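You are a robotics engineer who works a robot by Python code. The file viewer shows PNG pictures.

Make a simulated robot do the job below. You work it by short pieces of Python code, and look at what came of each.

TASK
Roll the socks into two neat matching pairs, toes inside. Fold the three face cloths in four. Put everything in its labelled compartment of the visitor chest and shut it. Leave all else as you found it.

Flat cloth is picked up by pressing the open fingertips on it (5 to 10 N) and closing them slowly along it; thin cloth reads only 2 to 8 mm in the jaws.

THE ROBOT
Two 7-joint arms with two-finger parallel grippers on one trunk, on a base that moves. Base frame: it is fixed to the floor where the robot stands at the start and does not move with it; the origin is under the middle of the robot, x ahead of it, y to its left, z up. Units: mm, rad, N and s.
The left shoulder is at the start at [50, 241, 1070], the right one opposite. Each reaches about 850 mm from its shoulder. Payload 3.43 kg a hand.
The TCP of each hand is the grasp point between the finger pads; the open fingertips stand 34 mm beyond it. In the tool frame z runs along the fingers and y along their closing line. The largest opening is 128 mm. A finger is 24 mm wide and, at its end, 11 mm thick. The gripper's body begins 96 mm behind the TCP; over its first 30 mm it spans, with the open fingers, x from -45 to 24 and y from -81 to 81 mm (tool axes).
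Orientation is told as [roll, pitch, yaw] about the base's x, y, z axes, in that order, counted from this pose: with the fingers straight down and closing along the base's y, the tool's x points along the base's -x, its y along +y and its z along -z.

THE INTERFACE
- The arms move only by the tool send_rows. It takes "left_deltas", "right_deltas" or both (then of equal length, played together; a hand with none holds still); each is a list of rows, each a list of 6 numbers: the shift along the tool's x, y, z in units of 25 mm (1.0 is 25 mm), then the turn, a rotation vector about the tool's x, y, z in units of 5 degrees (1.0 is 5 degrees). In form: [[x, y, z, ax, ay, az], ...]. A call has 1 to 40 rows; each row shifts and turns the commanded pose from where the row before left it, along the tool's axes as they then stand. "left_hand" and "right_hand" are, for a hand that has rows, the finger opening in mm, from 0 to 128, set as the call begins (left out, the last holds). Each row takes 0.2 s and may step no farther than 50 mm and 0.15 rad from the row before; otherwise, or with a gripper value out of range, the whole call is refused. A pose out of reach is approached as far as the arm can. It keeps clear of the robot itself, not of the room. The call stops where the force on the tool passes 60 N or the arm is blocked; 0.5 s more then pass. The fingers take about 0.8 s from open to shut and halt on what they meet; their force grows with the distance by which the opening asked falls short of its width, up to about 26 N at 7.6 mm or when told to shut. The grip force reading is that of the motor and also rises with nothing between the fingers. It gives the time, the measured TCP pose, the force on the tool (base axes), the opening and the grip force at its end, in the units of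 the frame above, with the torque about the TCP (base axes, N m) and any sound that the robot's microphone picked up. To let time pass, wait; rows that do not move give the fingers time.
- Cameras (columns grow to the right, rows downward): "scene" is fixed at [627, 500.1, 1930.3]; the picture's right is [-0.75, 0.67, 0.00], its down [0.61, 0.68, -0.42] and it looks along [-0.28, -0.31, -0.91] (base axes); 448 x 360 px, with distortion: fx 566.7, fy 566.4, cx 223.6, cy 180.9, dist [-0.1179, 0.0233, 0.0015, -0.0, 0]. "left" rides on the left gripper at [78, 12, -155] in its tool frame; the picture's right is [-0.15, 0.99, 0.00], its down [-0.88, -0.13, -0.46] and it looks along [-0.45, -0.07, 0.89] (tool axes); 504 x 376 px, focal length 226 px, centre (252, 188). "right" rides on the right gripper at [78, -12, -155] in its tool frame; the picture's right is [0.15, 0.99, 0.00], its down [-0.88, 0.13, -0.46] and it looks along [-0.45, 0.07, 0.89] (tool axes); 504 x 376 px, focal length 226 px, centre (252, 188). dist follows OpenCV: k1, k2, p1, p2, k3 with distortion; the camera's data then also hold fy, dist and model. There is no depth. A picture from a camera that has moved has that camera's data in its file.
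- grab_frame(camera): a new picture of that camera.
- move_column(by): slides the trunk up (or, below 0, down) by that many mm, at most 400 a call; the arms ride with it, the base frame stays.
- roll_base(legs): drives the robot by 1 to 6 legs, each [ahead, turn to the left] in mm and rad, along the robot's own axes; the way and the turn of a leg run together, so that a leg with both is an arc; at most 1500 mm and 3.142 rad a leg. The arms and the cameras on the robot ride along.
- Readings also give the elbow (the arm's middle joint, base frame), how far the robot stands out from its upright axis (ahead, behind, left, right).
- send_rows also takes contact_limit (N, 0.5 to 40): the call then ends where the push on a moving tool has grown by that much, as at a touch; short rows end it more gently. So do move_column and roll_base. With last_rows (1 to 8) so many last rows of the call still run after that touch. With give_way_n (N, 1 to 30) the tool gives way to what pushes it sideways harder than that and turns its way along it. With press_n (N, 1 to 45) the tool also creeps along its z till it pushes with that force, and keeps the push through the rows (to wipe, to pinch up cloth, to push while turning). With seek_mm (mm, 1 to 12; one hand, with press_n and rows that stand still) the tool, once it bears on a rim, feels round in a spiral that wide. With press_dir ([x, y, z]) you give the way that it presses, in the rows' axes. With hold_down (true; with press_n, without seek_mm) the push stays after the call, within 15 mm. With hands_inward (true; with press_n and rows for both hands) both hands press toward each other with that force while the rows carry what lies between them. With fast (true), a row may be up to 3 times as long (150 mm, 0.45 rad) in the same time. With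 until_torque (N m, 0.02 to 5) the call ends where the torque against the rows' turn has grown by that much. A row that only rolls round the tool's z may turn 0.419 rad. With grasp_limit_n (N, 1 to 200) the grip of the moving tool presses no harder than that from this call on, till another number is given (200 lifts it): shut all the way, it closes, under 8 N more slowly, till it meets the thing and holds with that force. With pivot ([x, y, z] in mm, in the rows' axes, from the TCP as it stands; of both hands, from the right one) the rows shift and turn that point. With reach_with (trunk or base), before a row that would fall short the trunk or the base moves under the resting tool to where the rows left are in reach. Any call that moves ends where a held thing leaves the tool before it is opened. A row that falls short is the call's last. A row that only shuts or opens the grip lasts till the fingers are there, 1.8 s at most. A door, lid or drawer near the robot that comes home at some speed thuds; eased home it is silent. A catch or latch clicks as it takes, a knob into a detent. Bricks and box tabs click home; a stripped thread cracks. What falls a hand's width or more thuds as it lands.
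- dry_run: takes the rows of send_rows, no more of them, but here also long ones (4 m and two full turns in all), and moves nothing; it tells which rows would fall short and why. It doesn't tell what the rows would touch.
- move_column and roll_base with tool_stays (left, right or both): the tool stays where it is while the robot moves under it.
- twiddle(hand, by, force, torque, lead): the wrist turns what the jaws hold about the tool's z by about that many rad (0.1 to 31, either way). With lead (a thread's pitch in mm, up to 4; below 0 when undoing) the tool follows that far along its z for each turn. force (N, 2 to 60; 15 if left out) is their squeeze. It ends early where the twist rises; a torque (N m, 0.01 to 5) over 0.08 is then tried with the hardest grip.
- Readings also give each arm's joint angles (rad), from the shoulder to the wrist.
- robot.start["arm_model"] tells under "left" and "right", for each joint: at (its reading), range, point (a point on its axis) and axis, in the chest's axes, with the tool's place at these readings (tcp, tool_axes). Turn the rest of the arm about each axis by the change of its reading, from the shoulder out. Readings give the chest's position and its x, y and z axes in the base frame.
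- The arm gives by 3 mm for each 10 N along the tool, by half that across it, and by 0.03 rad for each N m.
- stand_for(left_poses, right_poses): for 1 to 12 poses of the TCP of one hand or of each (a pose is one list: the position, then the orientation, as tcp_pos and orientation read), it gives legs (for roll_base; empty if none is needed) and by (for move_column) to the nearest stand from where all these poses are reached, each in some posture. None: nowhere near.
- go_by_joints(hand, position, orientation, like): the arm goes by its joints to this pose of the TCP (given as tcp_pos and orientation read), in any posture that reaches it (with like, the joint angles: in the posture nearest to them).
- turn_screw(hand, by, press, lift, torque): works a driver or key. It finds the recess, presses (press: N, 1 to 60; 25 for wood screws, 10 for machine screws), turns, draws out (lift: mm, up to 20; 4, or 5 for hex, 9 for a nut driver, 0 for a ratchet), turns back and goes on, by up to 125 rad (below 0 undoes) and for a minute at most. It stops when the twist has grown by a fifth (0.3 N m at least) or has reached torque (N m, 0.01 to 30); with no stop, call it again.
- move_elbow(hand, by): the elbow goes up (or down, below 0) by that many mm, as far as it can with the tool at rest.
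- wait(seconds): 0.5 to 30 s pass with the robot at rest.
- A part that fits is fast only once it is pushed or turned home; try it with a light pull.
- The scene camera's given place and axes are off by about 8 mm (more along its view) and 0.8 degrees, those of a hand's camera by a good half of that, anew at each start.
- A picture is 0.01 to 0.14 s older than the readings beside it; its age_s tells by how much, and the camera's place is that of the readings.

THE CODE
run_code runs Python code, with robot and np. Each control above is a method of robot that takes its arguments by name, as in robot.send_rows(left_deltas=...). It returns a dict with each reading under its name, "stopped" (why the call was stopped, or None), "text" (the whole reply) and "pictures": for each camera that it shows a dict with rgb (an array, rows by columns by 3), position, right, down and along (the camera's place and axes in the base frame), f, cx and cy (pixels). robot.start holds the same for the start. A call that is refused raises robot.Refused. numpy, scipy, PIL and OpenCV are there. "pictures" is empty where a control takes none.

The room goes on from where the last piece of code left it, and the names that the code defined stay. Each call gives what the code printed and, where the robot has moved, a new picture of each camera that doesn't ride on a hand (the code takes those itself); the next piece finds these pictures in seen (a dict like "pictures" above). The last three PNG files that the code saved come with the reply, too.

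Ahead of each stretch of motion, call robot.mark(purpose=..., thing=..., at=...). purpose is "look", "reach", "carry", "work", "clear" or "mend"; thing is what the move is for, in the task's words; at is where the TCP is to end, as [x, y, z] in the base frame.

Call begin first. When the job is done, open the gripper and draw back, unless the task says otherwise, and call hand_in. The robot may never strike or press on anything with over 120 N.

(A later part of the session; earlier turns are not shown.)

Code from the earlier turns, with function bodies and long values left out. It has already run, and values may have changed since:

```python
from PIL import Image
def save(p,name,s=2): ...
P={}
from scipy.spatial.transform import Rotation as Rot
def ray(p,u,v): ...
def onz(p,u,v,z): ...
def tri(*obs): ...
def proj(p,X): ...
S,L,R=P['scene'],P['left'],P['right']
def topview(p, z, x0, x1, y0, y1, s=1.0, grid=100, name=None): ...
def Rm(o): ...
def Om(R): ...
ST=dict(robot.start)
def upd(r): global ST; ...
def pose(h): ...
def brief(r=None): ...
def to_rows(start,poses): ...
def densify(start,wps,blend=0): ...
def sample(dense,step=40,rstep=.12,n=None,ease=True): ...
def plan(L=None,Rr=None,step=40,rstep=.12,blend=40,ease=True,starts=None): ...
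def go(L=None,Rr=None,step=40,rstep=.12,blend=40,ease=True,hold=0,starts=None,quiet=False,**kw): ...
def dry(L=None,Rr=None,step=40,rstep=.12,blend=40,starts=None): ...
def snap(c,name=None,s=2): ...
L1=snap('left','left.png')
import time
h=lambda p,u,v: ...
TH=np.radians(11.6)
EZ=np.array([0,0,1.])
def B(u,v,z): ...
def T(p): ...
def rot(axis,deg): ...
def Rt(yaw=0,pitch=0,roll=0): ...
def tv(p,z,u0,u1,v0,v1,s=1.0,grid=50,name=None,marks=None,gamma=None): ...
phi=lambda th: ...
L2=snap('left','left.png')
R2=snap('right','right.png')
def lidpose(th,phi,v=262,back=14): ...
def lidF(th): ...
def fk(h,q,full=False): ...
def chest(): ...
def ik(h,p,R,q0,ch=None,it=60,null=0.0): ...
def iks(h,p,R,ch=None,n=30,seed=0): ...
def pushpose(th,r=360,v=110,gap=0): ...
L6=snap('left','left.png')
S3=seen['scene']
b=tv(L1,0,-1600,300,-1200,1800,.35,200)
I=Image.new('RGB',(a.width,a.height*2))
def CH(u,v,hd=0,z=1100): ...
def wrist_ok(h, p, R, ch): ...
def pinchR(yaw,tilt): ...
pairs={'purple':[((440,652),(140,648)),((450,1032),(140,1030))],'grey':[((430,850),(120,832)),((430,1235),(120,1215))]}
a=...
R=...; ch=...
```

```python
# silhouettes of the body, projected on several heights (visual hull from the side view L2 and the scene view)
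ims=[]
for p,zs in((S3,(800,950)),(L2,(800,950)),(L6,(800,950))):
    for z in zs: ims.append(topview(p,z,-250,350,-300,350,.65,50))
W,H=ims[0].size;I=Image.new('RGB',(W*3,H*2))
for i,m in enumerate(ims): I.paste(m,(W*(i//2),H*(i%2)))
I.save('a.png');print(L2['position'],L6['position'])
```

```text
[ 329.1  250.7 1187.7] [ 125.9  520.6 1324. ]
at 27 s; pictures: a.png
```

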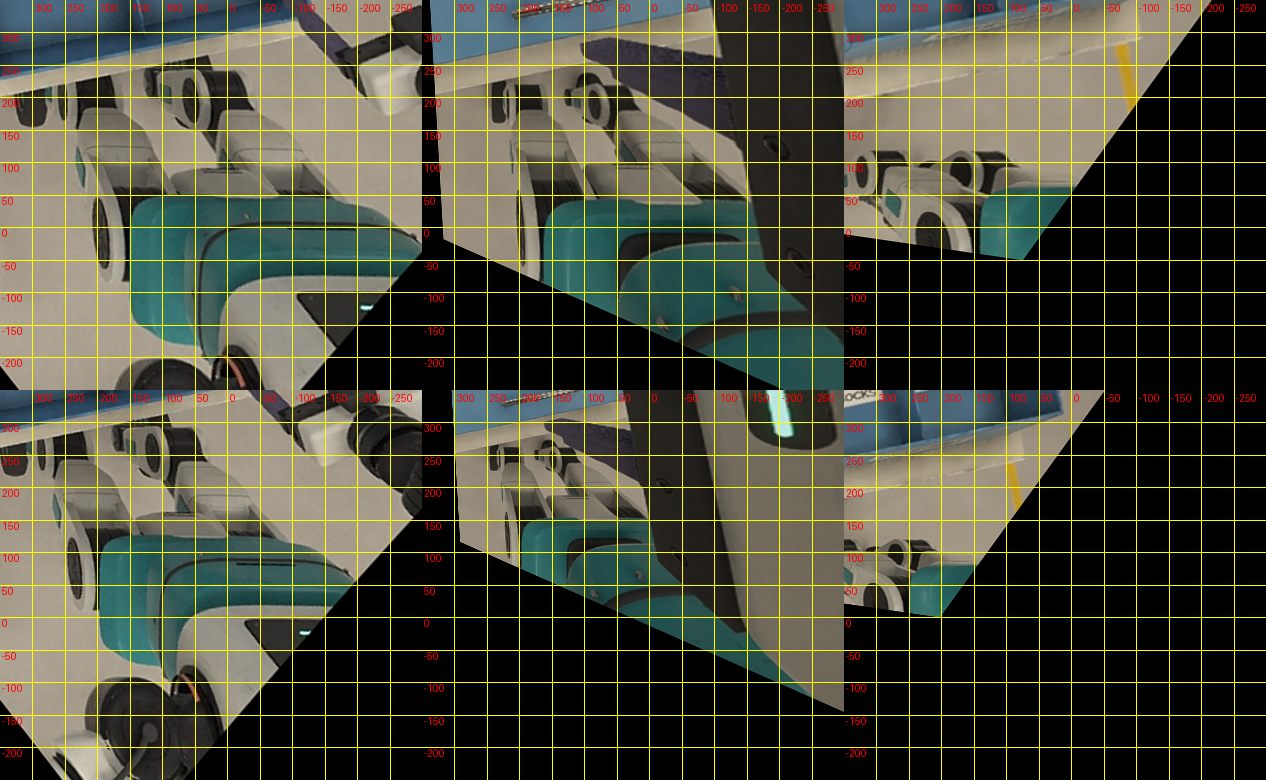

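```python
def umin(hd,cl=45):
    a=np.radians(abs(hd));return -(70*np.cos(a)+205*np.sin(a)+cl)
def sc2(far,near,f,n,ch):
    return min(wrist_ok(far,B(*f,831),pinchR(28,20),ch),wrist_ok(near,B(*n,831),pinchR(-28,0),ch))
for nm in ('purple','grey'):
  for far,near in(('left','right'),('right','left')):
    for U in(-160,-190):
      res=[]
      hds=[x for x in range(-30,31,5) if umin(x)>=U]
      for v in range(700,1200,20):
        a=[(sc2(far,near,*pairs[nm][0],CH(U,v,hd,1150)),hd) for hd in hds]
        b=[(sc2(far,near,*pairs[nm][1],CH(U,v,hd,1150)),hd) for hd in hds]
        res.append((round(float(min(max(a)[0],max(b)[0])),2),v,max(a)[1],max(b)[1]))
      print(nm,'far',far,U,sorted(res)[::-1][:4])
```

```text
purple far left -160 [(-0.15, 780, -10, 10), (-0.22, 760, -10, 10), (-0.31, 740, -10, 10), (-0.41, 720, -10, 10)]
purple far left -190 [(0.04, 800, -20, 15), (-0.03, 780, -20, 15), (-0.1, 760, -20, 15), (-0.19, 740, -20, 15)]
purple far right -160 [(-0.01, 840, -10, 10), (-0.02, 860, -10, 10), (-0.08, 880, -10, 10), (-0.16, 900, -10, 10)]
purple far right -190 [(0.19, 820, -15, 20), (0.17, 840, -15, 20), (0.1, 860, -15, 20), (0.04, 880, -15, 20)]
grey far left -160 [(-0.11, 980, -10, 10), (-0.18, 960, -10, 10), (-0.25, 940, -10, 10), (-0.33, 920, -10, 10)]
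grey far left -190 [(0.12, 1000, -20, 20), (0.12, 980, -20, 20), (0.07, 1020, -20, 15), (0.05, 960, -20, 20)]
grey far right -160 [(-0.02, 1040, -10, 10), (-0.06, 1020, -10, 10), (-0.08, 1060, -10, 10), (-0.15, 1080, -10, 10)]
grey far right -190 [(0.18, 1040, -20, 20), (0.17, 1020, -15, 20), (0.14, 1060, -20, 20), (0.14, 1000, -15, 20)]
at 27 s; pictures: none, as the robot has not moved
```

```python
def base():
    x,y,hd=ST['robot x, y, heading'];t=T([x,y,0]);cp,cR=chest()
    return np.array([t[0],t[1],np.degrees(np.arctan2(cR[1,0],cR[0,0])-TH)])
def simlegs(b,legs):
    u,v,a=b[0],b[1],np.radians(b[2]);out=[]
    for d,t in legs:
        if abs(t)<1e-6: u+=d*np.cos(a);v+=d*np.sin(a)
        else: Rr=d/t;u+=Rr*(np.sin(a+t)-np.sin(a));v-=Rr*(np.cos(a+t)-np.cos(a))
        a+=t;out.append([u,v,np.degrees(a)])
    return np.array(out)
from scipy.optimize import least_squares
b=base();print(b)
def mk(x): return [[-130,.45],[0,np.radians(90-b[2])-.45],[x[0],0],[x[1],np.radians(-105)]]
s=least_squares(lambda x:simlegs(b,mk(x))[-1,:2]-[-200,832],[500,300]);legs=[[float(a),float(c)] for a,c in mk(s.x)]
print(legs,simlegs(b,legs))
robot.mark(purpose='reach',thing='purple socks',at=list(B(440,652,950)))
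r=upd(robot.roll_base(legs=legs));brief(r);print(base(),ST['chest position'])
L8=snap('left','left.png');R8=snap('right','right.png')
```

```text
[-266.05  167.01  -11.6 ]
[[-130.0, 0.45], [0.0, 1.3232545200262387], [518.3255633374046, 0.0], [283.7736307581829, -1.8325957145940461]] [[-394.93  164.1    14.18]
 [-394.93  164.1    90.  ]
 [-394.93  682.43   90.  ]
 [-200.    832.    -15.  ]]
t 39.0 stopped None
  left [154.2, 1161.4, 1170.2] [-0.007, -0.01, -0.042] F [1.1, -0.5, 0.6] gap 29.7 g 0.1
  right [368.2, 656.4, 1118.8] [-0.087, -0.307, 0.428] F [0.1, 1.5, 1.9] gap 99.9 g 0.1
   cut short: leg 4
[-202.42  828.12  -14.18] [-73.2, 663.7, 1220.8]
at 39 s; pictures: scene, left.png, right.png
```

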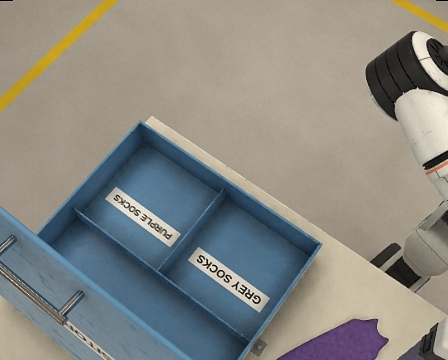

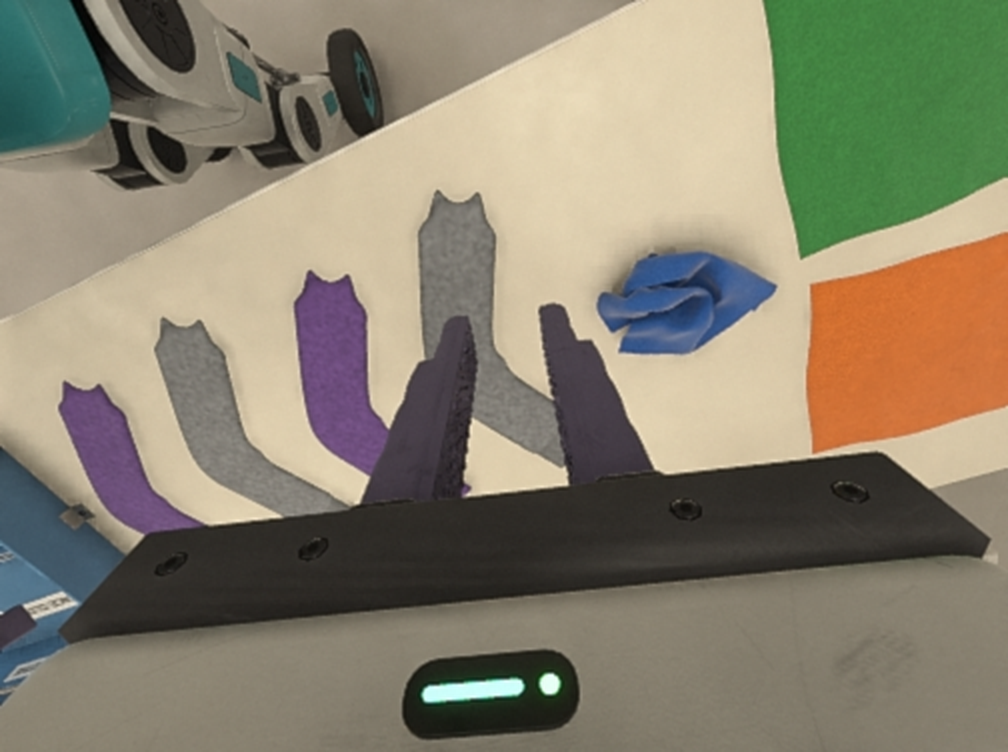

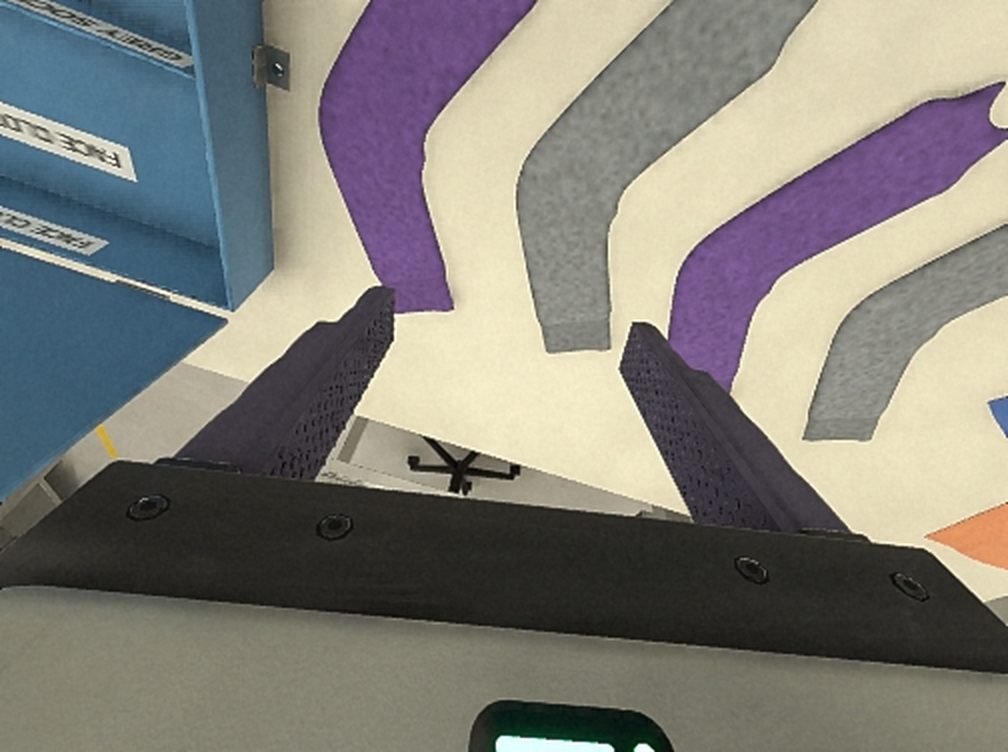

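```python
print(r['text'])
tv(L8,798,-150,620,480,1880,.95,50,'a.png');tv(R8,798,0,620,450,1350,1.4,50,'b.png')
```

```text
time: 39.0
left_tcp_pos: [154.2, 1161.4, 1170.2]
left_orientation: [-0.007, -0.01, -0.042]
left_contact_force: [1.1, -0.5, 0.6]
left_wrist_torque: [0.07, 0.15, -0.04]
left_finger_gap: 29.7
left_gripper_force: 0.1
left_joint angles: [0.937, 2.258, -0.644, 2.014, 2.108, -1.733, -0.007]
left_elbow: [-142.0, 1156.0, 1345.0]
right_tcp_pos: [368.2, 656.4, 1118.8]
right_orientation: [-0.087, -0.307, 0.428]
right_contact_force: [0.1, 1.5, 1.9]
right_wrist_torque: [-0.35, 0.0, -0.26]
right_finger_gap: 99.9
right_gripper_force: 0.1
right_joint angles: [2.199, 0.218, -1.854, 1.772, -1.297, 1.251, -2.117]
right_elbow: [215.0, 361.0, 1397.0]
trunk travel left (down, up): [-392.0, 9.0]
robot x, y, heading: [-72.8, 660.5, -0.051]
stands out: [490.0, 280.0, 570.0, 350.0]
chest position: [-73.2, 663.7, 1220.8]
chest axes: [[0.999, -0.0451, 0.0], [0.0451, 0.999, 0.0], [0.0, 0.0, 1.0]]
cut short: leg 4
at 39 s; pictures: a.png, b.png
```

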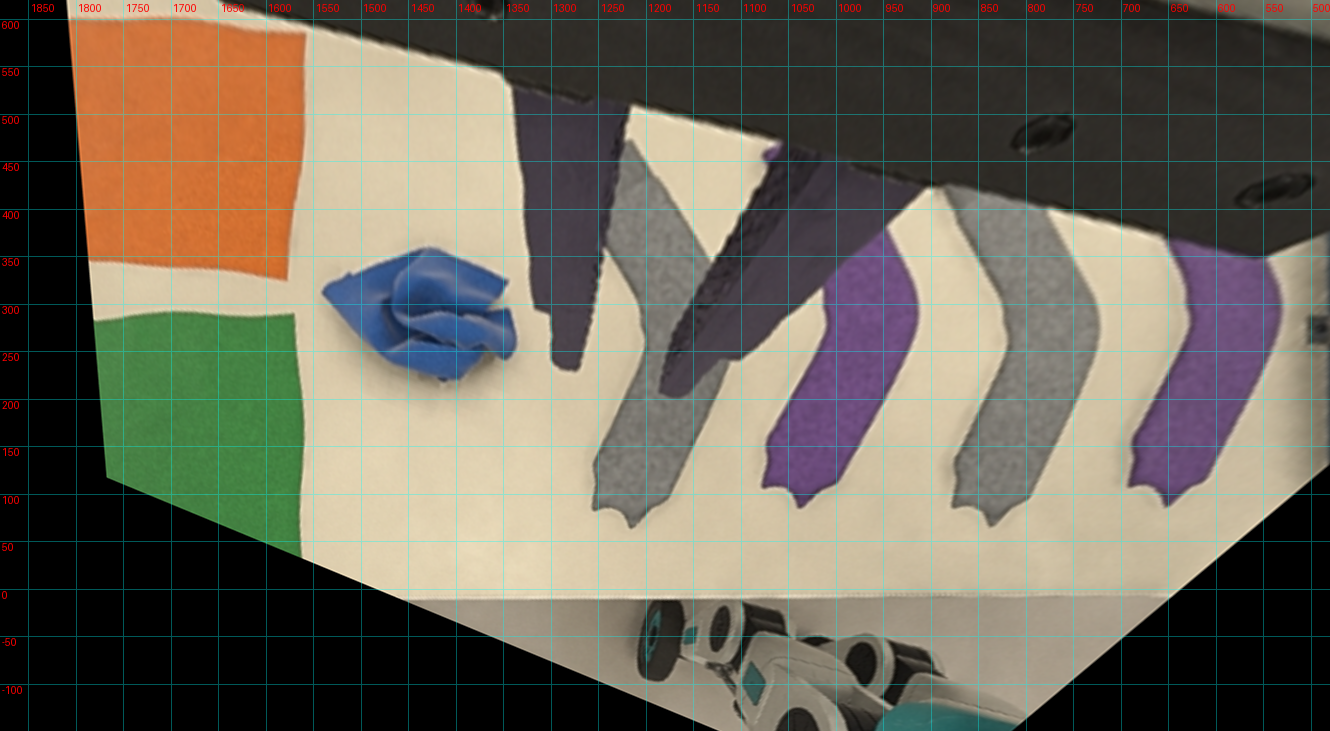

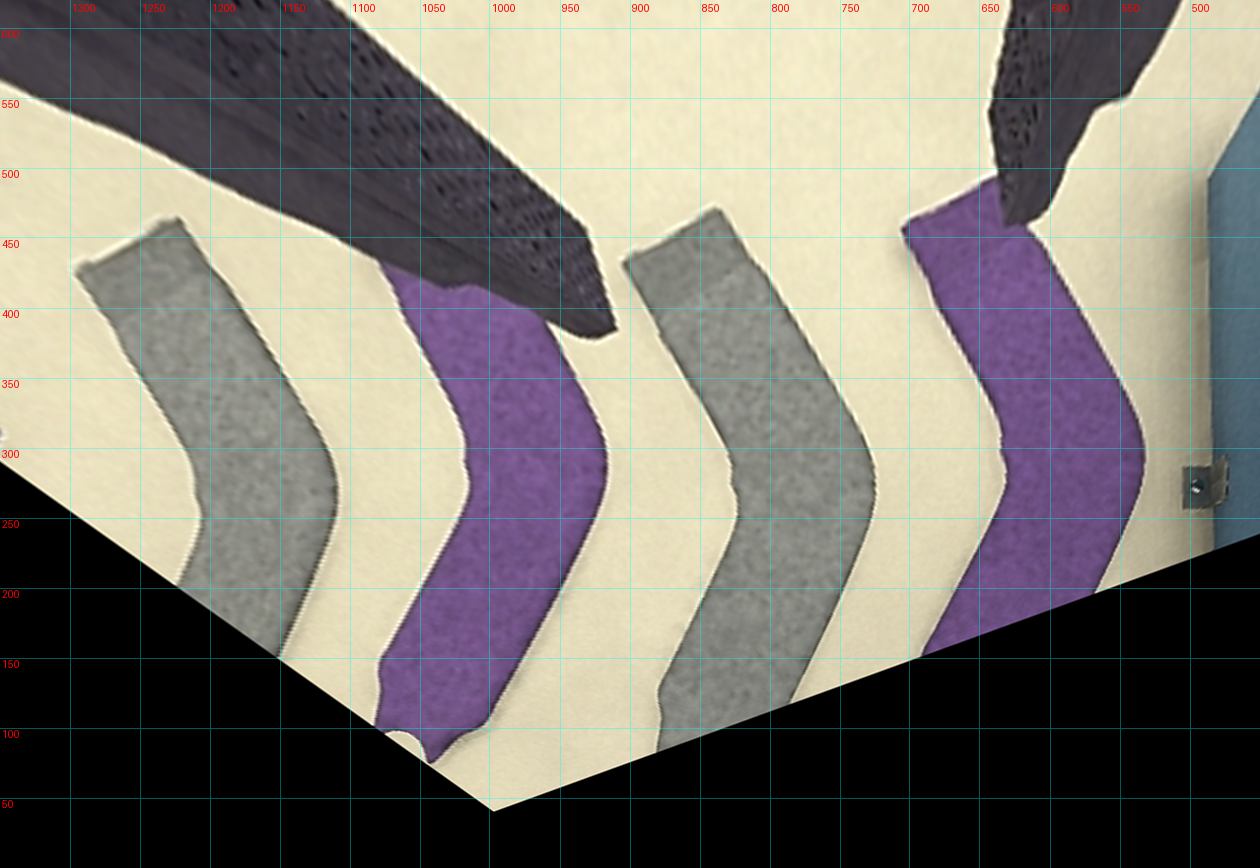

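```python
ZT=797.
def tipP(u,v,z,R): return (B(u,v,z)-R[:,2]*34,R)   # pose that puts the fingertip centre at (u,v,z)
RC=pinchR(29,28);RTo=pinchR(-28,0)
preR=tipP(440,650,ZT+90,RC);preL=tipP(142,655,ZT+90,RTo)
cp,cR=chest()
for dz in(0,-70):
    ch=(cp+[0,0,dz],cR)
    print(dz,wrist_ok('right',*tipP(453,655,ZT,RC),ch),wrist_ok('left',*tipP(142,655,ZT,RTo),ch),wrist_ok('left',*tipP(142,655,ZT+150,RTo),ch))
ch=(cp+[0,0,-70],cR)
for q in sorted(iks('left',*preL,ch=ch,n=40),key=lambda q:q[2]): print(q,T(ch[0]+cR@fk('left',q,True)[2][3]))
print(ST['left_joint angles'])
```

```text
0 0.2689508839843643 0.1997891595196694 0.21244375029440282
-70 0.4232409644697781 0.20974270102006914 0.21126368571406903
[ 2.23 -0.25 -2.23  1.55 -0.72  0.93 -2.11] [ 116.34  903.98 1323.53]
[ 2.18 -0.21 -2.18  1.55 -0.81  0.98 -2.05] [ 129.62  911.7  1312.96]
[ 2.15 -0.19 -2.14  1.55 -0.87  1.01 -2.02] [ 137.21  916.11 1305.92]
[ 1.99 -0.11 -1.98  1.55  2.03 -1.17  1.24] [ 167.63  933.65 1267.1 ]
[ 1.83 -0.05 -1.81  1.55 -1.3   1.33 -1.84] [ 187.05  944.48 1224.51]
[ 1.77 -0.04 -1.76  1.55  1.78 -1.38  1.32] [ 191.68  947.03 1208.67]
[ 1.71 -0.03 -1.69  1.55  1.71 -1.45  1.33] [ 195.36  948.95 1191.21]
[ 1.57 -0.02 -1.55  1.55  1.57 -1.59  1.34] [ 198.63  950.29 1151.29]
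[ 1.56 -0.02 -1.54  1.55  1.56 -1.6   1.34] [ 198.62  950.25 1149.33]
[ 1.53 -0.03 -1.51  1.55  1.53 -1.63  1.34] [ 198.31  949.92 1140.23]
[ 1.46 -0.03 -1.43  1.55 -1.69  1.71 -1.81] [ 196.03  948.13 1118.05]
[ 1.45 -0.04 -1.42  1.55 -1.7   1.72 -1.81] [ 195.66  947.89 1115.62]
[ 1.44 -0.04 -1.42  1.55 -1.7   1.72 -1.81] [ 195.41  947.72 1114.15]
[ 1.33 -0.06 -1.31  1.55  1.32 -1.84  1.31] [ 187.79  942.81 1082.61]
[ 1.27 -0.08 -1.24  1.55 -1.89  1.9  -1.86] [ 181.67  938.83 1066.12]
[ 1.24 -0.09 -1.22  1.55 -1.93  1.93 -1.87] [ 178.29  936.69 1058.39]
[ 1.24 -0.09 -1.21  1.55 -1.93  1.93 -1.87] [ 178.17  936.6  1058.17]
[0.937, 2.258, -0.644, 2.014, 2.108, -1.733, -0.007]
at 39 s; pictures: none, as the robot has not moved
```

```python
robot.mark(purpose='reach',thing='first purple sock',at=list(preR[0]))
brief(upd(robot.move_column(by=-70)))
go(Rr=[preR],right_hand=56)
r=upd(robot.go_by_joints(hand='left',position=[float(x) for x in preL[0]],orientation=[float(x) for x in Om(preL[1])],like=[1.8,-.05,-1.8,1.55,1.8,-1.35,1.32]));brief(r)
print(ST['left_joint angles'],ST['right_joint angles'])
L9=snap('left','left.png');R9=snap('right','right.png')
```

```text
t 40.4 stopped None
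  left [154.4, 1161.2, 1100.5] [-0.007, -0.01, -0.042] F [0.7, 1.3, 1.5] gap 29.7 g 0.1
  right [368.2, 656.2, 1049.3] [-0.087, -0.309, 0.426] F [-1.5, 1.2, -0.3] gap 99.9 g 0.1
t 42.6 stopped None
  left [154.4, 1161.6, 1100.1] [-0.009, -0.012, -0.042] F [0.7, 0.2, 1.4] gap 29.7 g 0.0
  right [570.6, 607.5, 922.0] [0.0, -0.477, 0.695] F [-0.8, 1.9, -0.3] gap 56.1 g 0.0
   right hand out of reach, approached as far as the arm can: row 8 (row 8: joint 7 at its end (1 is at the shoulder); short by 12.0 mm and 0.017 rad) | right joints allow a turn about the tool's z of: [5.934, 0.0]
t 47.4 stopped None
  left [299.6, 559.6, 921.3] [0.0, 0.003, -0.286] F [0.1, 2.3, 0.9] gap 29.7 g 0.0
  right [570.5, 607.3, 922.2] [0.0, -0.478, 0.693] F [0.2, 1.9, 0.6] gap 56.1 g 0.1
[1.761, -0.042, -1.747, 1.55, 1.772, -1.395, 1.316] [1.58, 0.293, -1.655, 1.145, -1.59, 1.026, -3.012]
at 47 s; pictures: scene, left.png, right.png
```

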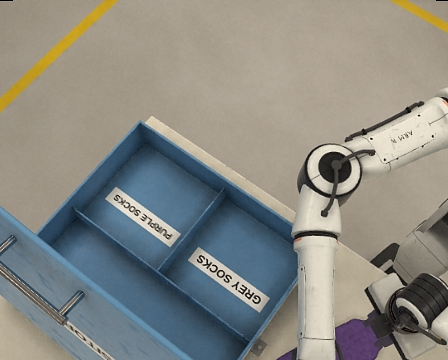

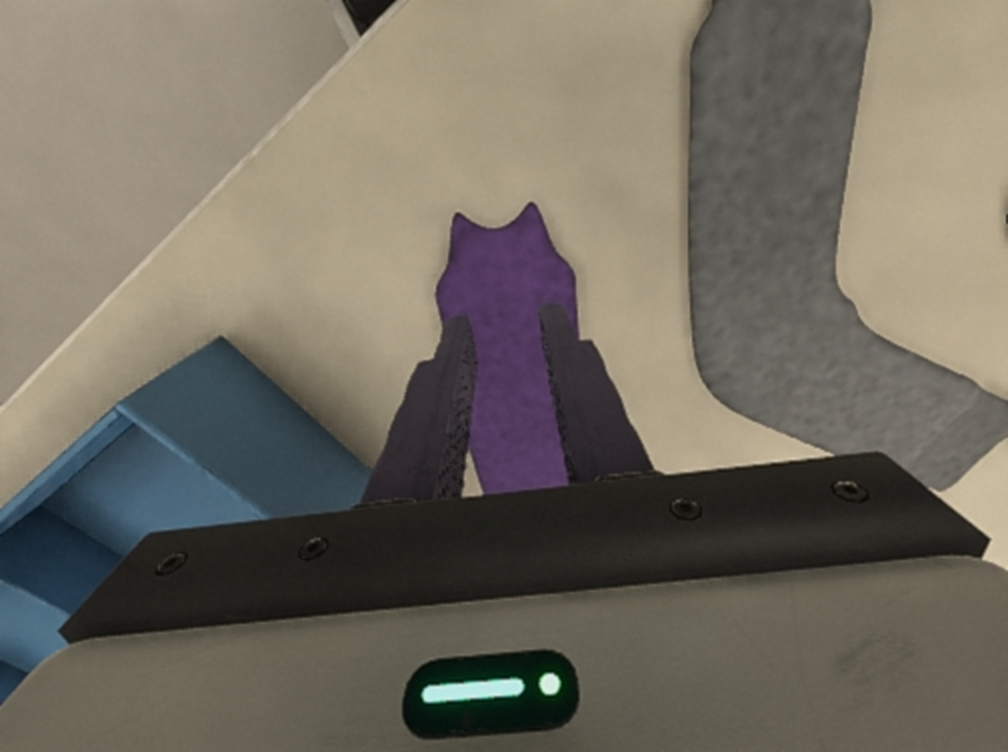

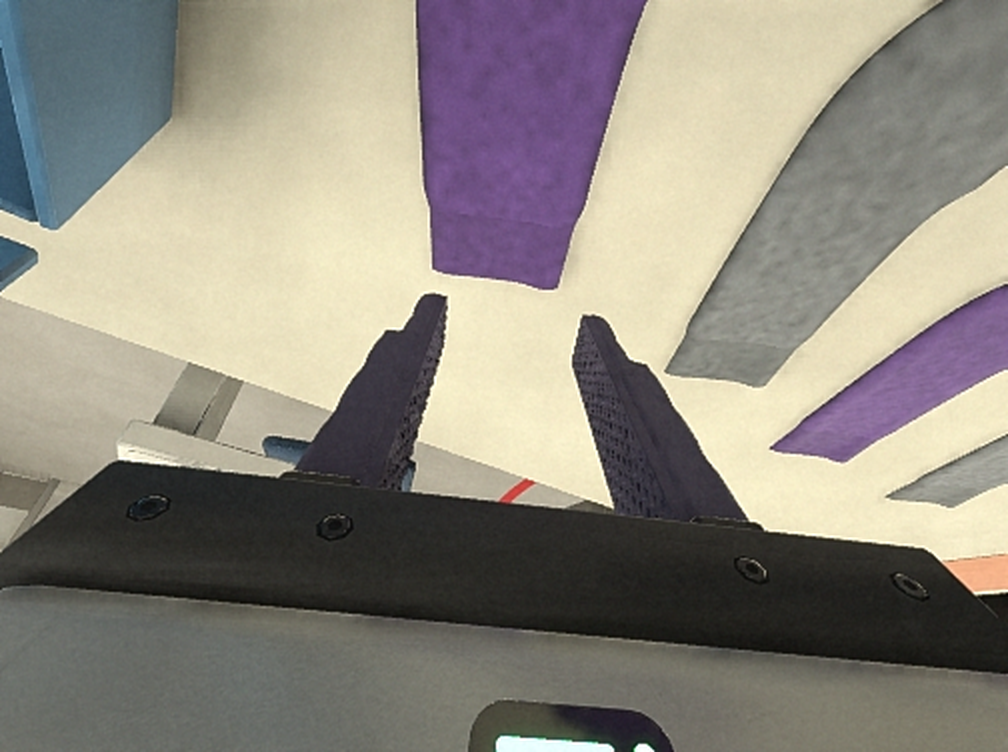

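```python
OBS={
'p1a':[('L',729,108),('L1',207,163),('L6',549,253),('L8',64,381),('L9',457,212)],
'p1b':[('L',780,117),('L1',258,179),('L6',587,258),('L8',101,384),('L9',532,202)],
'g1a':[('L1',377,116),('L6',709,176),('L8',161,318)],'g1b':[('L1',414,130),('L6',750,181),('L8',200,320)],
'p2a':[('L1',532,113),('L6',913,121),('L8',308,270),('R8',1004,82)],'p2b':[('L1',559,128),('L6',954,130),('L8',349,274)],
'g2a':[('L1',639,80),('L8',437,190)],'g2b':[('L1',661,95),('L8',479,192)],
'g1c':[('L',935,422),('L1',446,418),('L6',745,464),('R8',548,352),('R9',665,372)],
'g1d':[('L1',481,383),('L6',791,431),('R8',610,348),('R9',766,387)],
'p2c':[('L1',546,390),('L6',877,441),('R9',770,448)],'p2d':[('L1',580,361),('L6',934,407),('R9',846,462)],
'p1d':[('L1',357,441),('R8',454,310),('R9',557,289)],
'g2c':[('R8',803,440),('R9',886,495),('L1',642,344),('L8',563,467)],'g2d':[('R8',869,438),('R9',951,506)],
'screw':[('L',598,361),('L1',120,373),('L8',76,516),('R8',277,68)],
'cb':[('L9',222,337),('L6',402,277)],
'tc':[('R',383,121),('R2',661,244),('L',20,277),('L6',46,358)],
'lr':[('R',405,203),('R2',716,350)],
'hr':[('R',640,252),('L',146,365),('L2',531,410),('R2',915,435)],'hl':[('R',834,237),('L',308,303),('L2',500,201)],
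'lab':[('R',838,418),('L',505,442)],
'rl':[('R8',274,270),('R9',172,118)],'rlt':[('R8',232,310),('R9',50,228)],
'green':[('L1',789,201),('L8',801,259)],'or':[('L1',788,221),('L8',811,285)],
}
PICS=dict(L=L,L1=L1,L2=L2,L6=L6,L8=L8,L9=L9,R=R if isinstance(R,dict) else P['right'],R2=R2,R8=R8,R9=R9)
def corr(p,d):
    M=np.stack([p['right'],p['down'],p['along']],1);M2=M@Rot.from_rotvec(d[3:]/100).as_matrix()
    q=dict(p);q['position']=p['position']+M@d[:3];q['right'],q['down'],q['along']=M2.T;return q
def camnom(hh):
    s=1 if hh=='left' else -1
    p=P[hh];Rt_=Rm(robot.start[hh+'_orientation']);t=np.array(robot.start[hh+'_tcp_pos'])
    q=dict(p);q['position']=Rt_.T@(p['position']-t)
    for k in('right','down','along'):q[k]=Rt_.T@p[k]
    return q
NOM={k:camnom(k) for k in('left','right')}
names=list(OBS);X0=np.array([tri(*[h(PICS[n],u,v) for n,u,v in OBS[k]])[0] for k in names])
cloth=[i for i,k in enumerate(names) if k[0] in 'pg' and len(k)==3]
def resid(x):
    D={'L':x[:6],'R':x[6:12]};X=x[16:].reshape(-1,3);out=[]
    for i,k in enumerate(names):
        for n,u,v in OBS[k]:
            p=corr(PICS[n],D[n[0]]);Xi=X[i]
            if n[-1] in '89': Xi=rot(EZ,x[14])@(Xi-cp)+cp+[x[12],x[13],0]
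            out+=list((proj(p,Xi)[0][0]-[u/2-.25,v/2-.25])/.7)
    for d in D.values(): out+=list(d[:3]/3)+list(d[3:]/.6)
    out+=[x[12]/2,x[13]/2,x[14]/.2]+list((X[cloth,2]-x[15])/1.5)
    return np.array(out)
s=least_squares(resid,np.r_[np.zeros(15),799,X0.ravel()],loss='soft_l1')
print(s.x[:16],np.sqrt(np.mean(s.fun**2)),np.sqrt(np.mean(resid(np.r_[np.zeros(15),799,X0.ravel()])**2)))
CAL={'left':s.x[:6],'right':s.x[6:12]};PT={k:T(x) for k,x in zip(names,s.x[16:].reshape(-1,3))}
for k in PT:print(k,PT[k])
for hh,im,g in(('left',L9,29.7),('right',R9,56.1)):
    for nm,c in(('nom',NOM[hh]),('cal',corr(NOM[hh],CAL[hh]))): print(hh,nm,(proj(c,[[12,-g/2,34],[12,g/2,34]])[0]+.25)*2)
```

```text
[ -3.95   3.29  -2.59   0.18   0.62  -0.28  -3.14   2.57   3.33  -0.52  -0.57   0.41  -1.13  -0.01   0.04 803.78] 0.6199535438159709 2.073871680747998
p1a [ 91.36 655.12 803.22]
p1b [112.61 694.2  802.18]
g1a [ 69.57 837.3  804.27]
g1b [ 89.12 877.94 803.49]
p2a [  86.66 1037.13  804.07]
p2b [ 109.45 1077.66  803.32]
g2a [  65.56 1214.1   803.72]
g2b [  85.57 1254.94  803.41]
g1c [478.14 833.81 803.05]
g1d [436.1  899.93 806.7 ]
p2c [ 495.21 1012.81  803.35]
p2d [ 459.22 1083.47  806.04]
p1d [461.85 704.47 805.12]
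g2c [ 474.12 1217.75  802.62]
g2d [ 434.84 1285.95  804.18]
screw [274.43 497.95 811.61]
cb [ 60.61 482.92 803.49]
tc [  3.37  -9.45 790.6 ]
lr [ 64.09  24.08 896.81]
hr [100.16 189.91 941.48]
hl [ 98.72 319.41 941.82]
lab [273.31 395.22 902.1 ]
rl [493.13 487.2  806.3 ]
rlt [485.6  488.54 898.74]
green [ 289.08 1568.86  805.12]
or [ 327.32 1578.87  801.4 ]
left nom [[465.98 319.29]
 [532.98 309.76]]
left cal [[472.69 313.33]
 [538.92 304.12]]
right nom [[443.63 306.9 ]
 [569.93 324.73]]
right cal [[452.18 297.53]
 [580.69 315.19]]
at 47 s; pictures: none, as the robot has not moved
```

```python
def snap(c,name=None,s=2):
    p=robot.grab_frame(camera=c)['pictures'][c]
    if c in CAL: p=corr(p,CAL[c])
    if name: save(p,name,s)
    return p
def side(*ims,name='a.png'):
    I=Image.new('RGB',(sum(i.width for i in ims),max(i.height for i in ims)));x=0
    for i in ims: I.paste(i,(x,0));x+=i.width
    I.save(name)
def enh(p,g=.7):
    q=dict(p);q['rgb']=(255*(p['rgb']/255.)**g).astype('uint8');return q
L9c=snap('left');R9c=snap('right')
side(tv(enh(L9c),803,60,260,560,740,3.5,20),tv(enh(R9c),803,320,520,560,740,3.5,20))
Image.fromarray(enh(L9c)['rgb'][80:190,200:310]).resize((880,880),Image.BICUBIC).save('b.png')
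Image.fromarray(enh(R9c)['rgb'][90:250,200:480]).resize((1400,800),Image.BICUBIC).save('c.png')
```

```text
at 47 s; pictures: a.png, b.png, c.png
```

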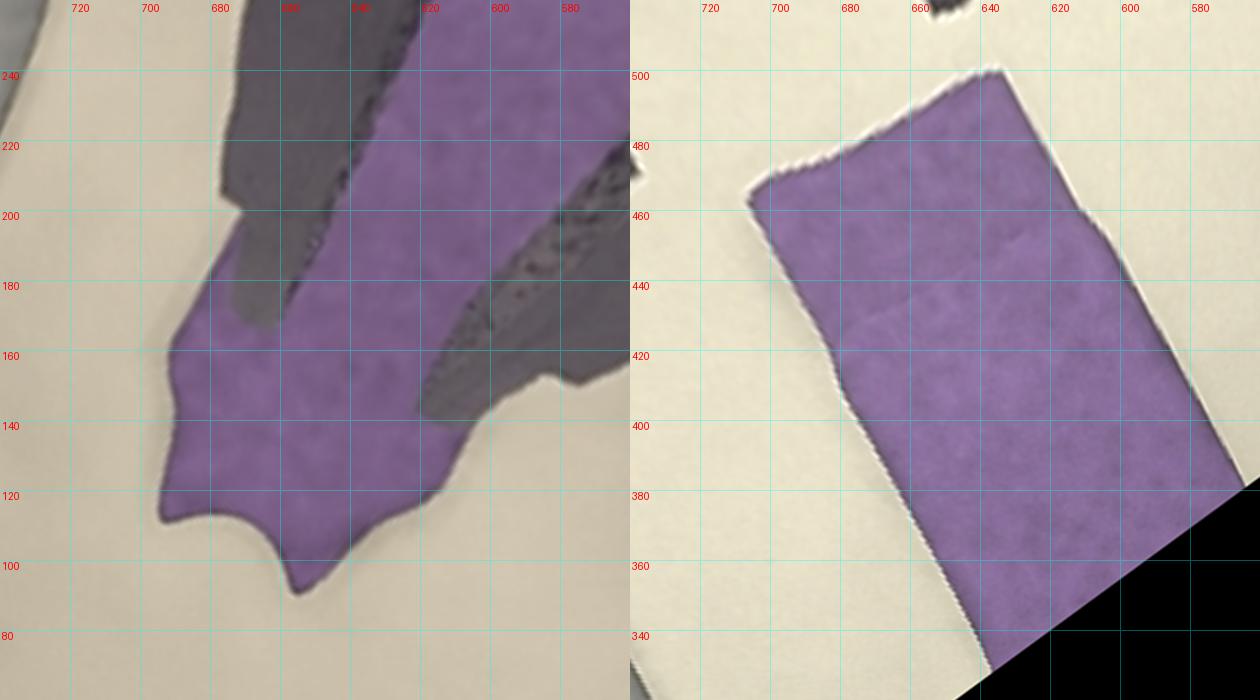

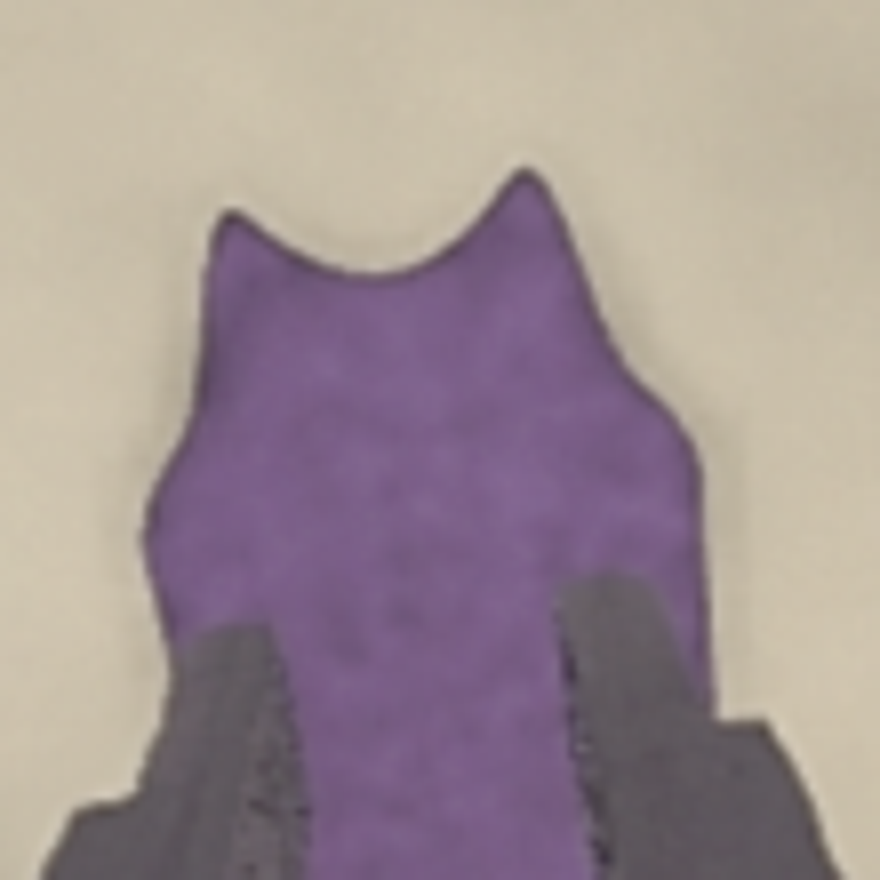

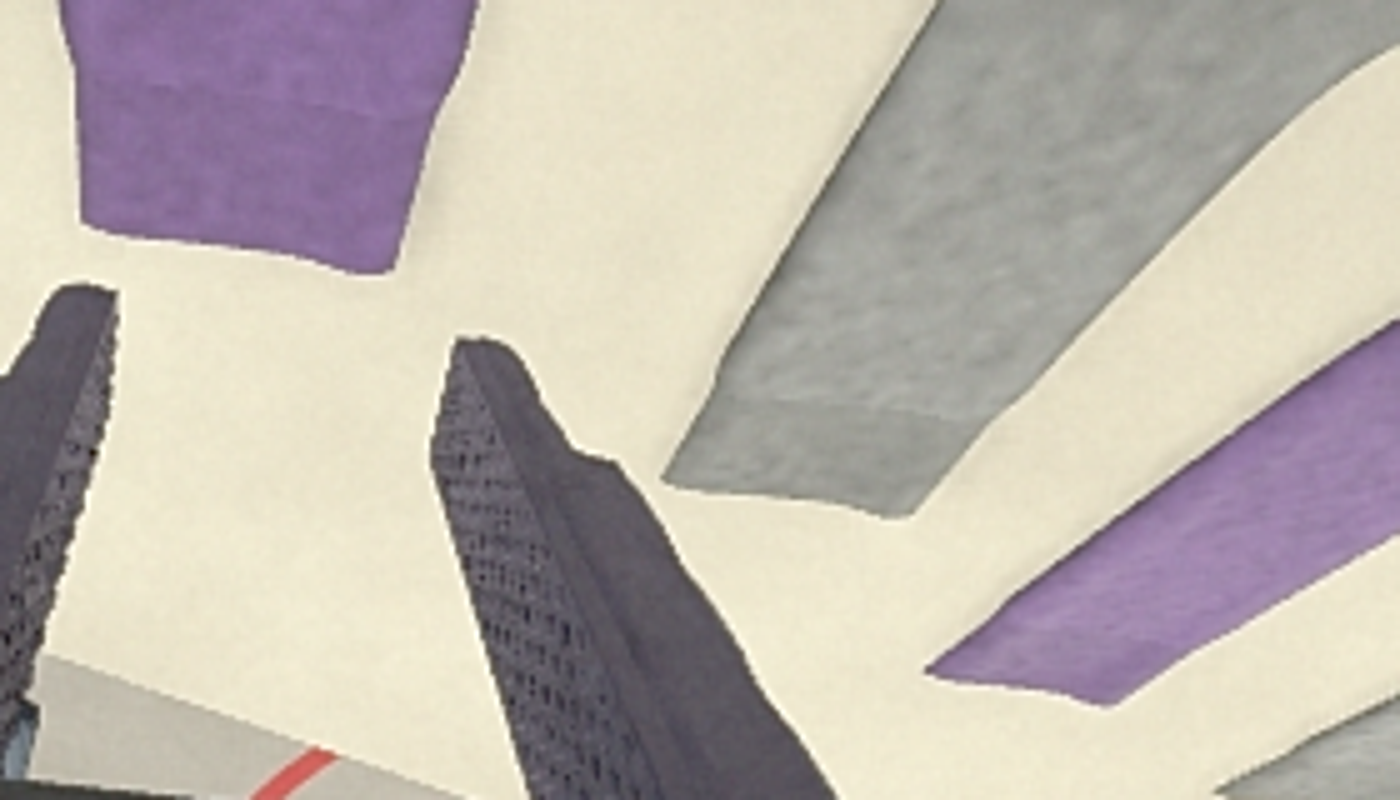

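```python
Z6=[0.]*6
def tip(hh):
    p,R=pose(hh);return T(p+R[:,2]*34)
def still(hh,n=3,**kw):
    hs=[hh] if isinstance(hh,str) else hh
    return upd(robot.send_rows(**{x+'_deltas':[Z6]*n for x in hs},**kw))
def down_dir(hh): return [float(x) for x in pose(hh)[1].T@np.array([0,0,-1.])]
RC=pinchR(24,27)
a=tipP(142,658,812,RTo);b=tipP(461,661,818,RC)
dry(L=[a],Rr=[b])
robot.mark(purpose='reach',thing='first purple sock',at=list(a[0]))
go(L=[a],Rr=[b],left_hand=52,right_hand=52,step=30)
r=still('left',5,press_n=7);brief(r);print(tip('left'),tip('right'))
L10=snap('left','left.png')
```

```text
right hand would fall short: row 3 (row 3: joint 7 at its end (1 is at the shoulder); short by 18.0 mm and 0.017 rad; another posture of the arm reaches the last pose; with reach_with the robot looks for a place from which the rows are in reach)
t 48.4 stopped None
  left [298.4, 563.2, 857.8] [-0.002, -0.002, -0.286] F [0.3, -0.5, 1.8] gap 51.9 g 0.0
  right [587.0, 616.0, 877.1] [0.002, -0.476, 0.649] F [-0.1, -0.3, -0.2] gap 52.2 g 0.2
   right hand out of reach, approached as far as the arm can: row 3 (row 3: joint 7 at its end (1 is at the shoulder); short by 18.0 mm and 0.017 rad) | left joints allow a turn about the tool's z of: [4.189, -1.745] | right joints allow a turn about the tool's z of: [5.934, 0.0]
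t 49.6 stopped None
  left [299.0, 563.2, 852.8] [-0.002, -0.002, -0.286] F [1.0, 1.2, 2.8] gap 51.9 g 0.0
  right [587.2, 615.7, 877.3] [0.0, -0.476, 0.649] F [-0.2, -0.4, -0.3] gap 52.2 g 0.1
   left joints allow a turn about the tool's z of: [4.189, -1.571]
[142.25 657.95 818.8 ] [449.14 658.25 847.08]
at 50 s; pictures: scene, left.png
```

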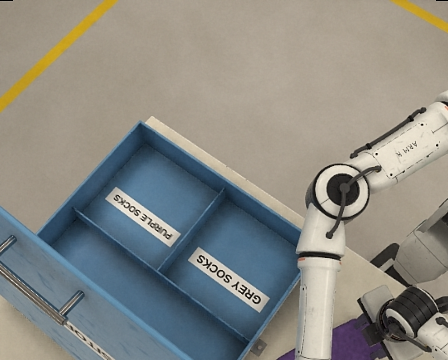

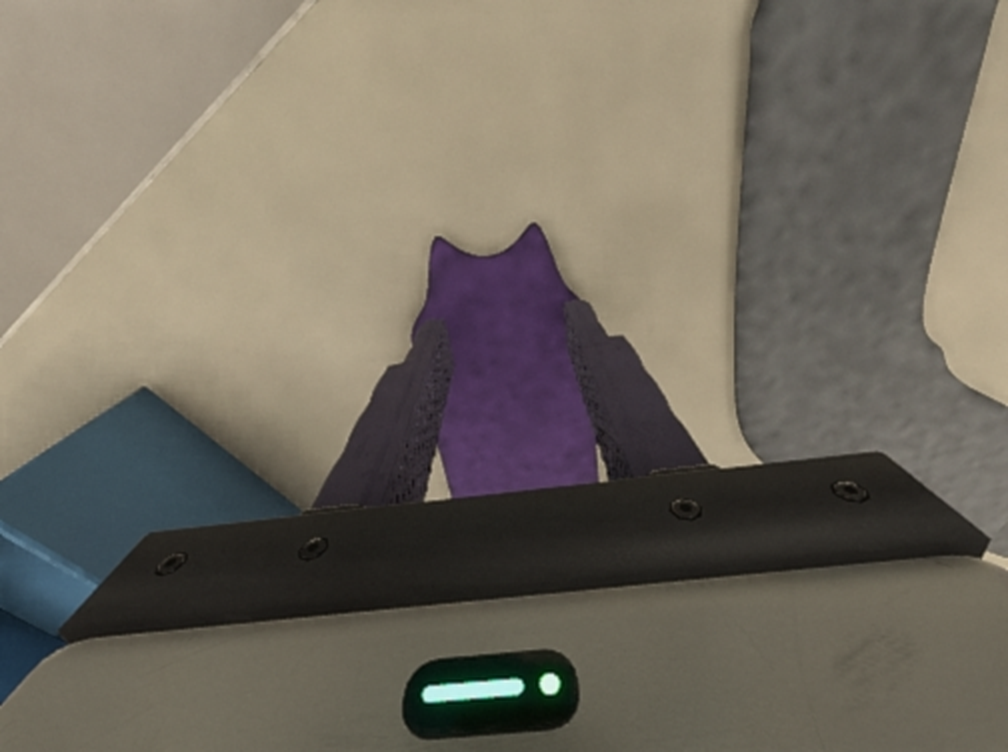

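```python
_go=go
def go(L=None,Rr=None,check=True,**kw):
    if check:
        a=plan(L,Rr,**{k:v for k,v in kw.items() if k in('step','rstep','blend','ease','starts')})
        n=len(next(iter(a.values())))
        if n<=40:
            t=robot.dry_run(**a)['text']
            if 'every row is in reach' not in t: raise RuntimeError(t)
    return _go(L,Rr,**kw)
RC=pinchR(15,27)
go(L=[tipP(142,658,808,RTo)],Rr=[tipP(461,660,815,RC)],step=20)
print(tip('left'),tip('right'),ST['right_joint angles'])
r=go(L=[tipP(142,658,796,RTo)],step=2.5,ease=False,contact_limit=5)
print(tip('left'))
r=still('left',4,press_n=7);brief(r);print(tip('left'))
L10=snap('left','left.png')
```

```text
t 50.5 stopped None
  left [298.8, 563.0, 841.5] [-0.002, -0.002, -0.286] F [0.3, 0.4, 2.6] gap 51.9 g 0.0
  right [596.7, 622.5, 845.5] [-0.009, -0.473, 0.471] F [-0.4, -0.2, 0.9] gap 52.2 g 0.0
   left joints allow a turn about the tool's z of: [4.189, -1.571] | right joints allow a turn about the tool's z of: [5.76, -0.175]
[142.01 657.79 807.5 ] [460.78 660.08 815.23] [1.475, 0.115, -1.78, 0.911, -1.684, 0.892, -2.779]
t 52.0 stopped stopped in row 5 (left hand): the force on the tool changed by as much as was asked; the commanded pose now lies on the row's line, as far along as the tool got
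  left [298.9, 563.0, 836.3] [-0.002, -0.003, -0.286] F [0.0, -0.5, 4.6] gap 51.6 g 0.1
  right [596.9, 622.1, 845.5] [-0.009, -0.473, 0.473] F [-0.3, 0.9, 2.5] gap 52.2 g 0.1
   left joints allow a turn about the tool's z of: [4.189, -1.745] | stopped in row 5 (left hand): the force on the tool changed by as much as was asked; the commanded pose now lies on the row's line, as far along as the tool got
[142.14 657.76 802.3 ]
t 52.9 stopped None
  left [298.8, 563.0, 835.9] [-0.004, -0.003, -0.285] F [-0.4, 0.3, 7.5] gap 51.6 g 0.1
  right [596.8, 622.2, 845.7] [-0.009, -0.473, 0.473] F [-0.4, 0.9, 2.4] gap 52.2 g 0.0
   left joints allow a turn about the tool's z of: [4.189, -1.745]
[142.01 657.72 801.9 ]
at 53 s; pictures: scene, left.png
```

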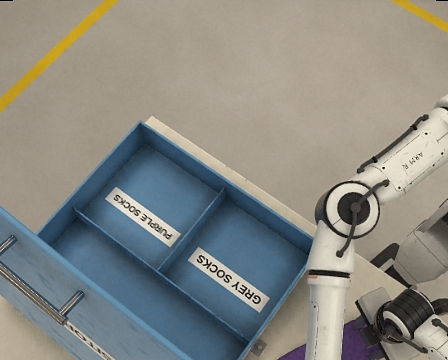

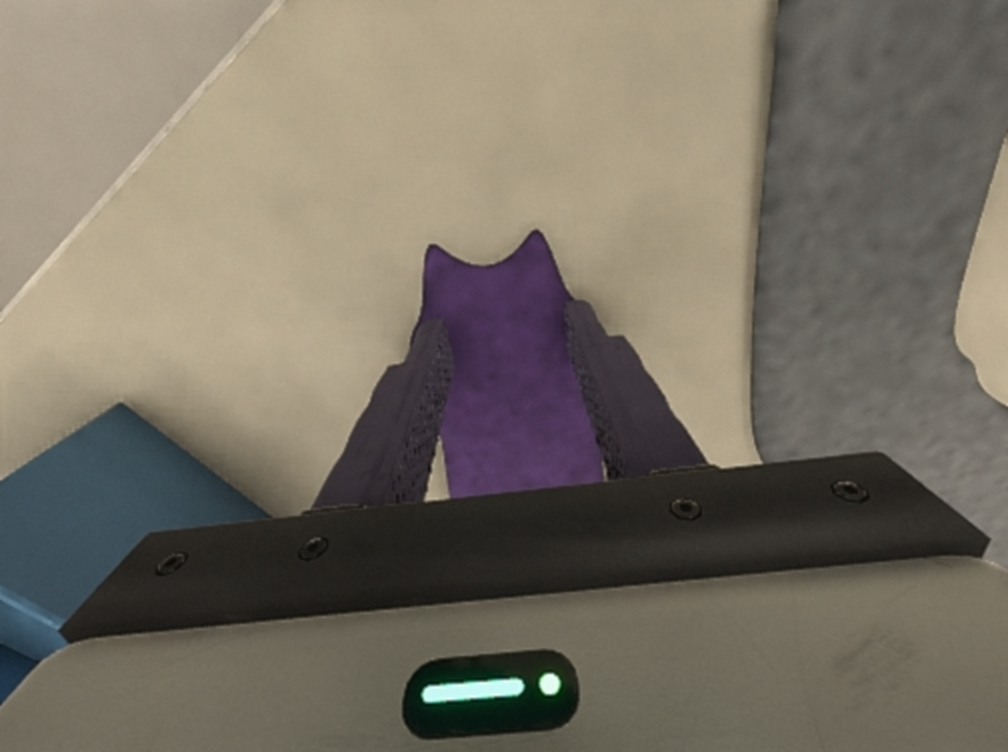

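```python
t0=time.time()
r=still('left',7,press_n=8,left_hand=0,grasp_limit_n=7.5);brief(r);print(tip('left'),time.time()-t0)
L11=snap('left');save(enh(L11),'left.png')
R11=snap('right','right.png')
```

```text
t 58.0 stopped None
  left [298.4, 562.3, 836.0] [0.002, -0.002, -0.284] F [0.6, 0.8, 6.1] gap 4.2 g 9.2
  right [596.9, 622.1, 845.5] [-0.009, -0.473, 0.473] F [-0.4, 1.7, 1.9] gap 52.2 g 0.0
   left joints allow a turn about the tool's z of: [4.189, -1.745]
[141.55 657.31 802.  ] 8.292013168334961
at 58 s; pictures: scene, left.png, right.png
```

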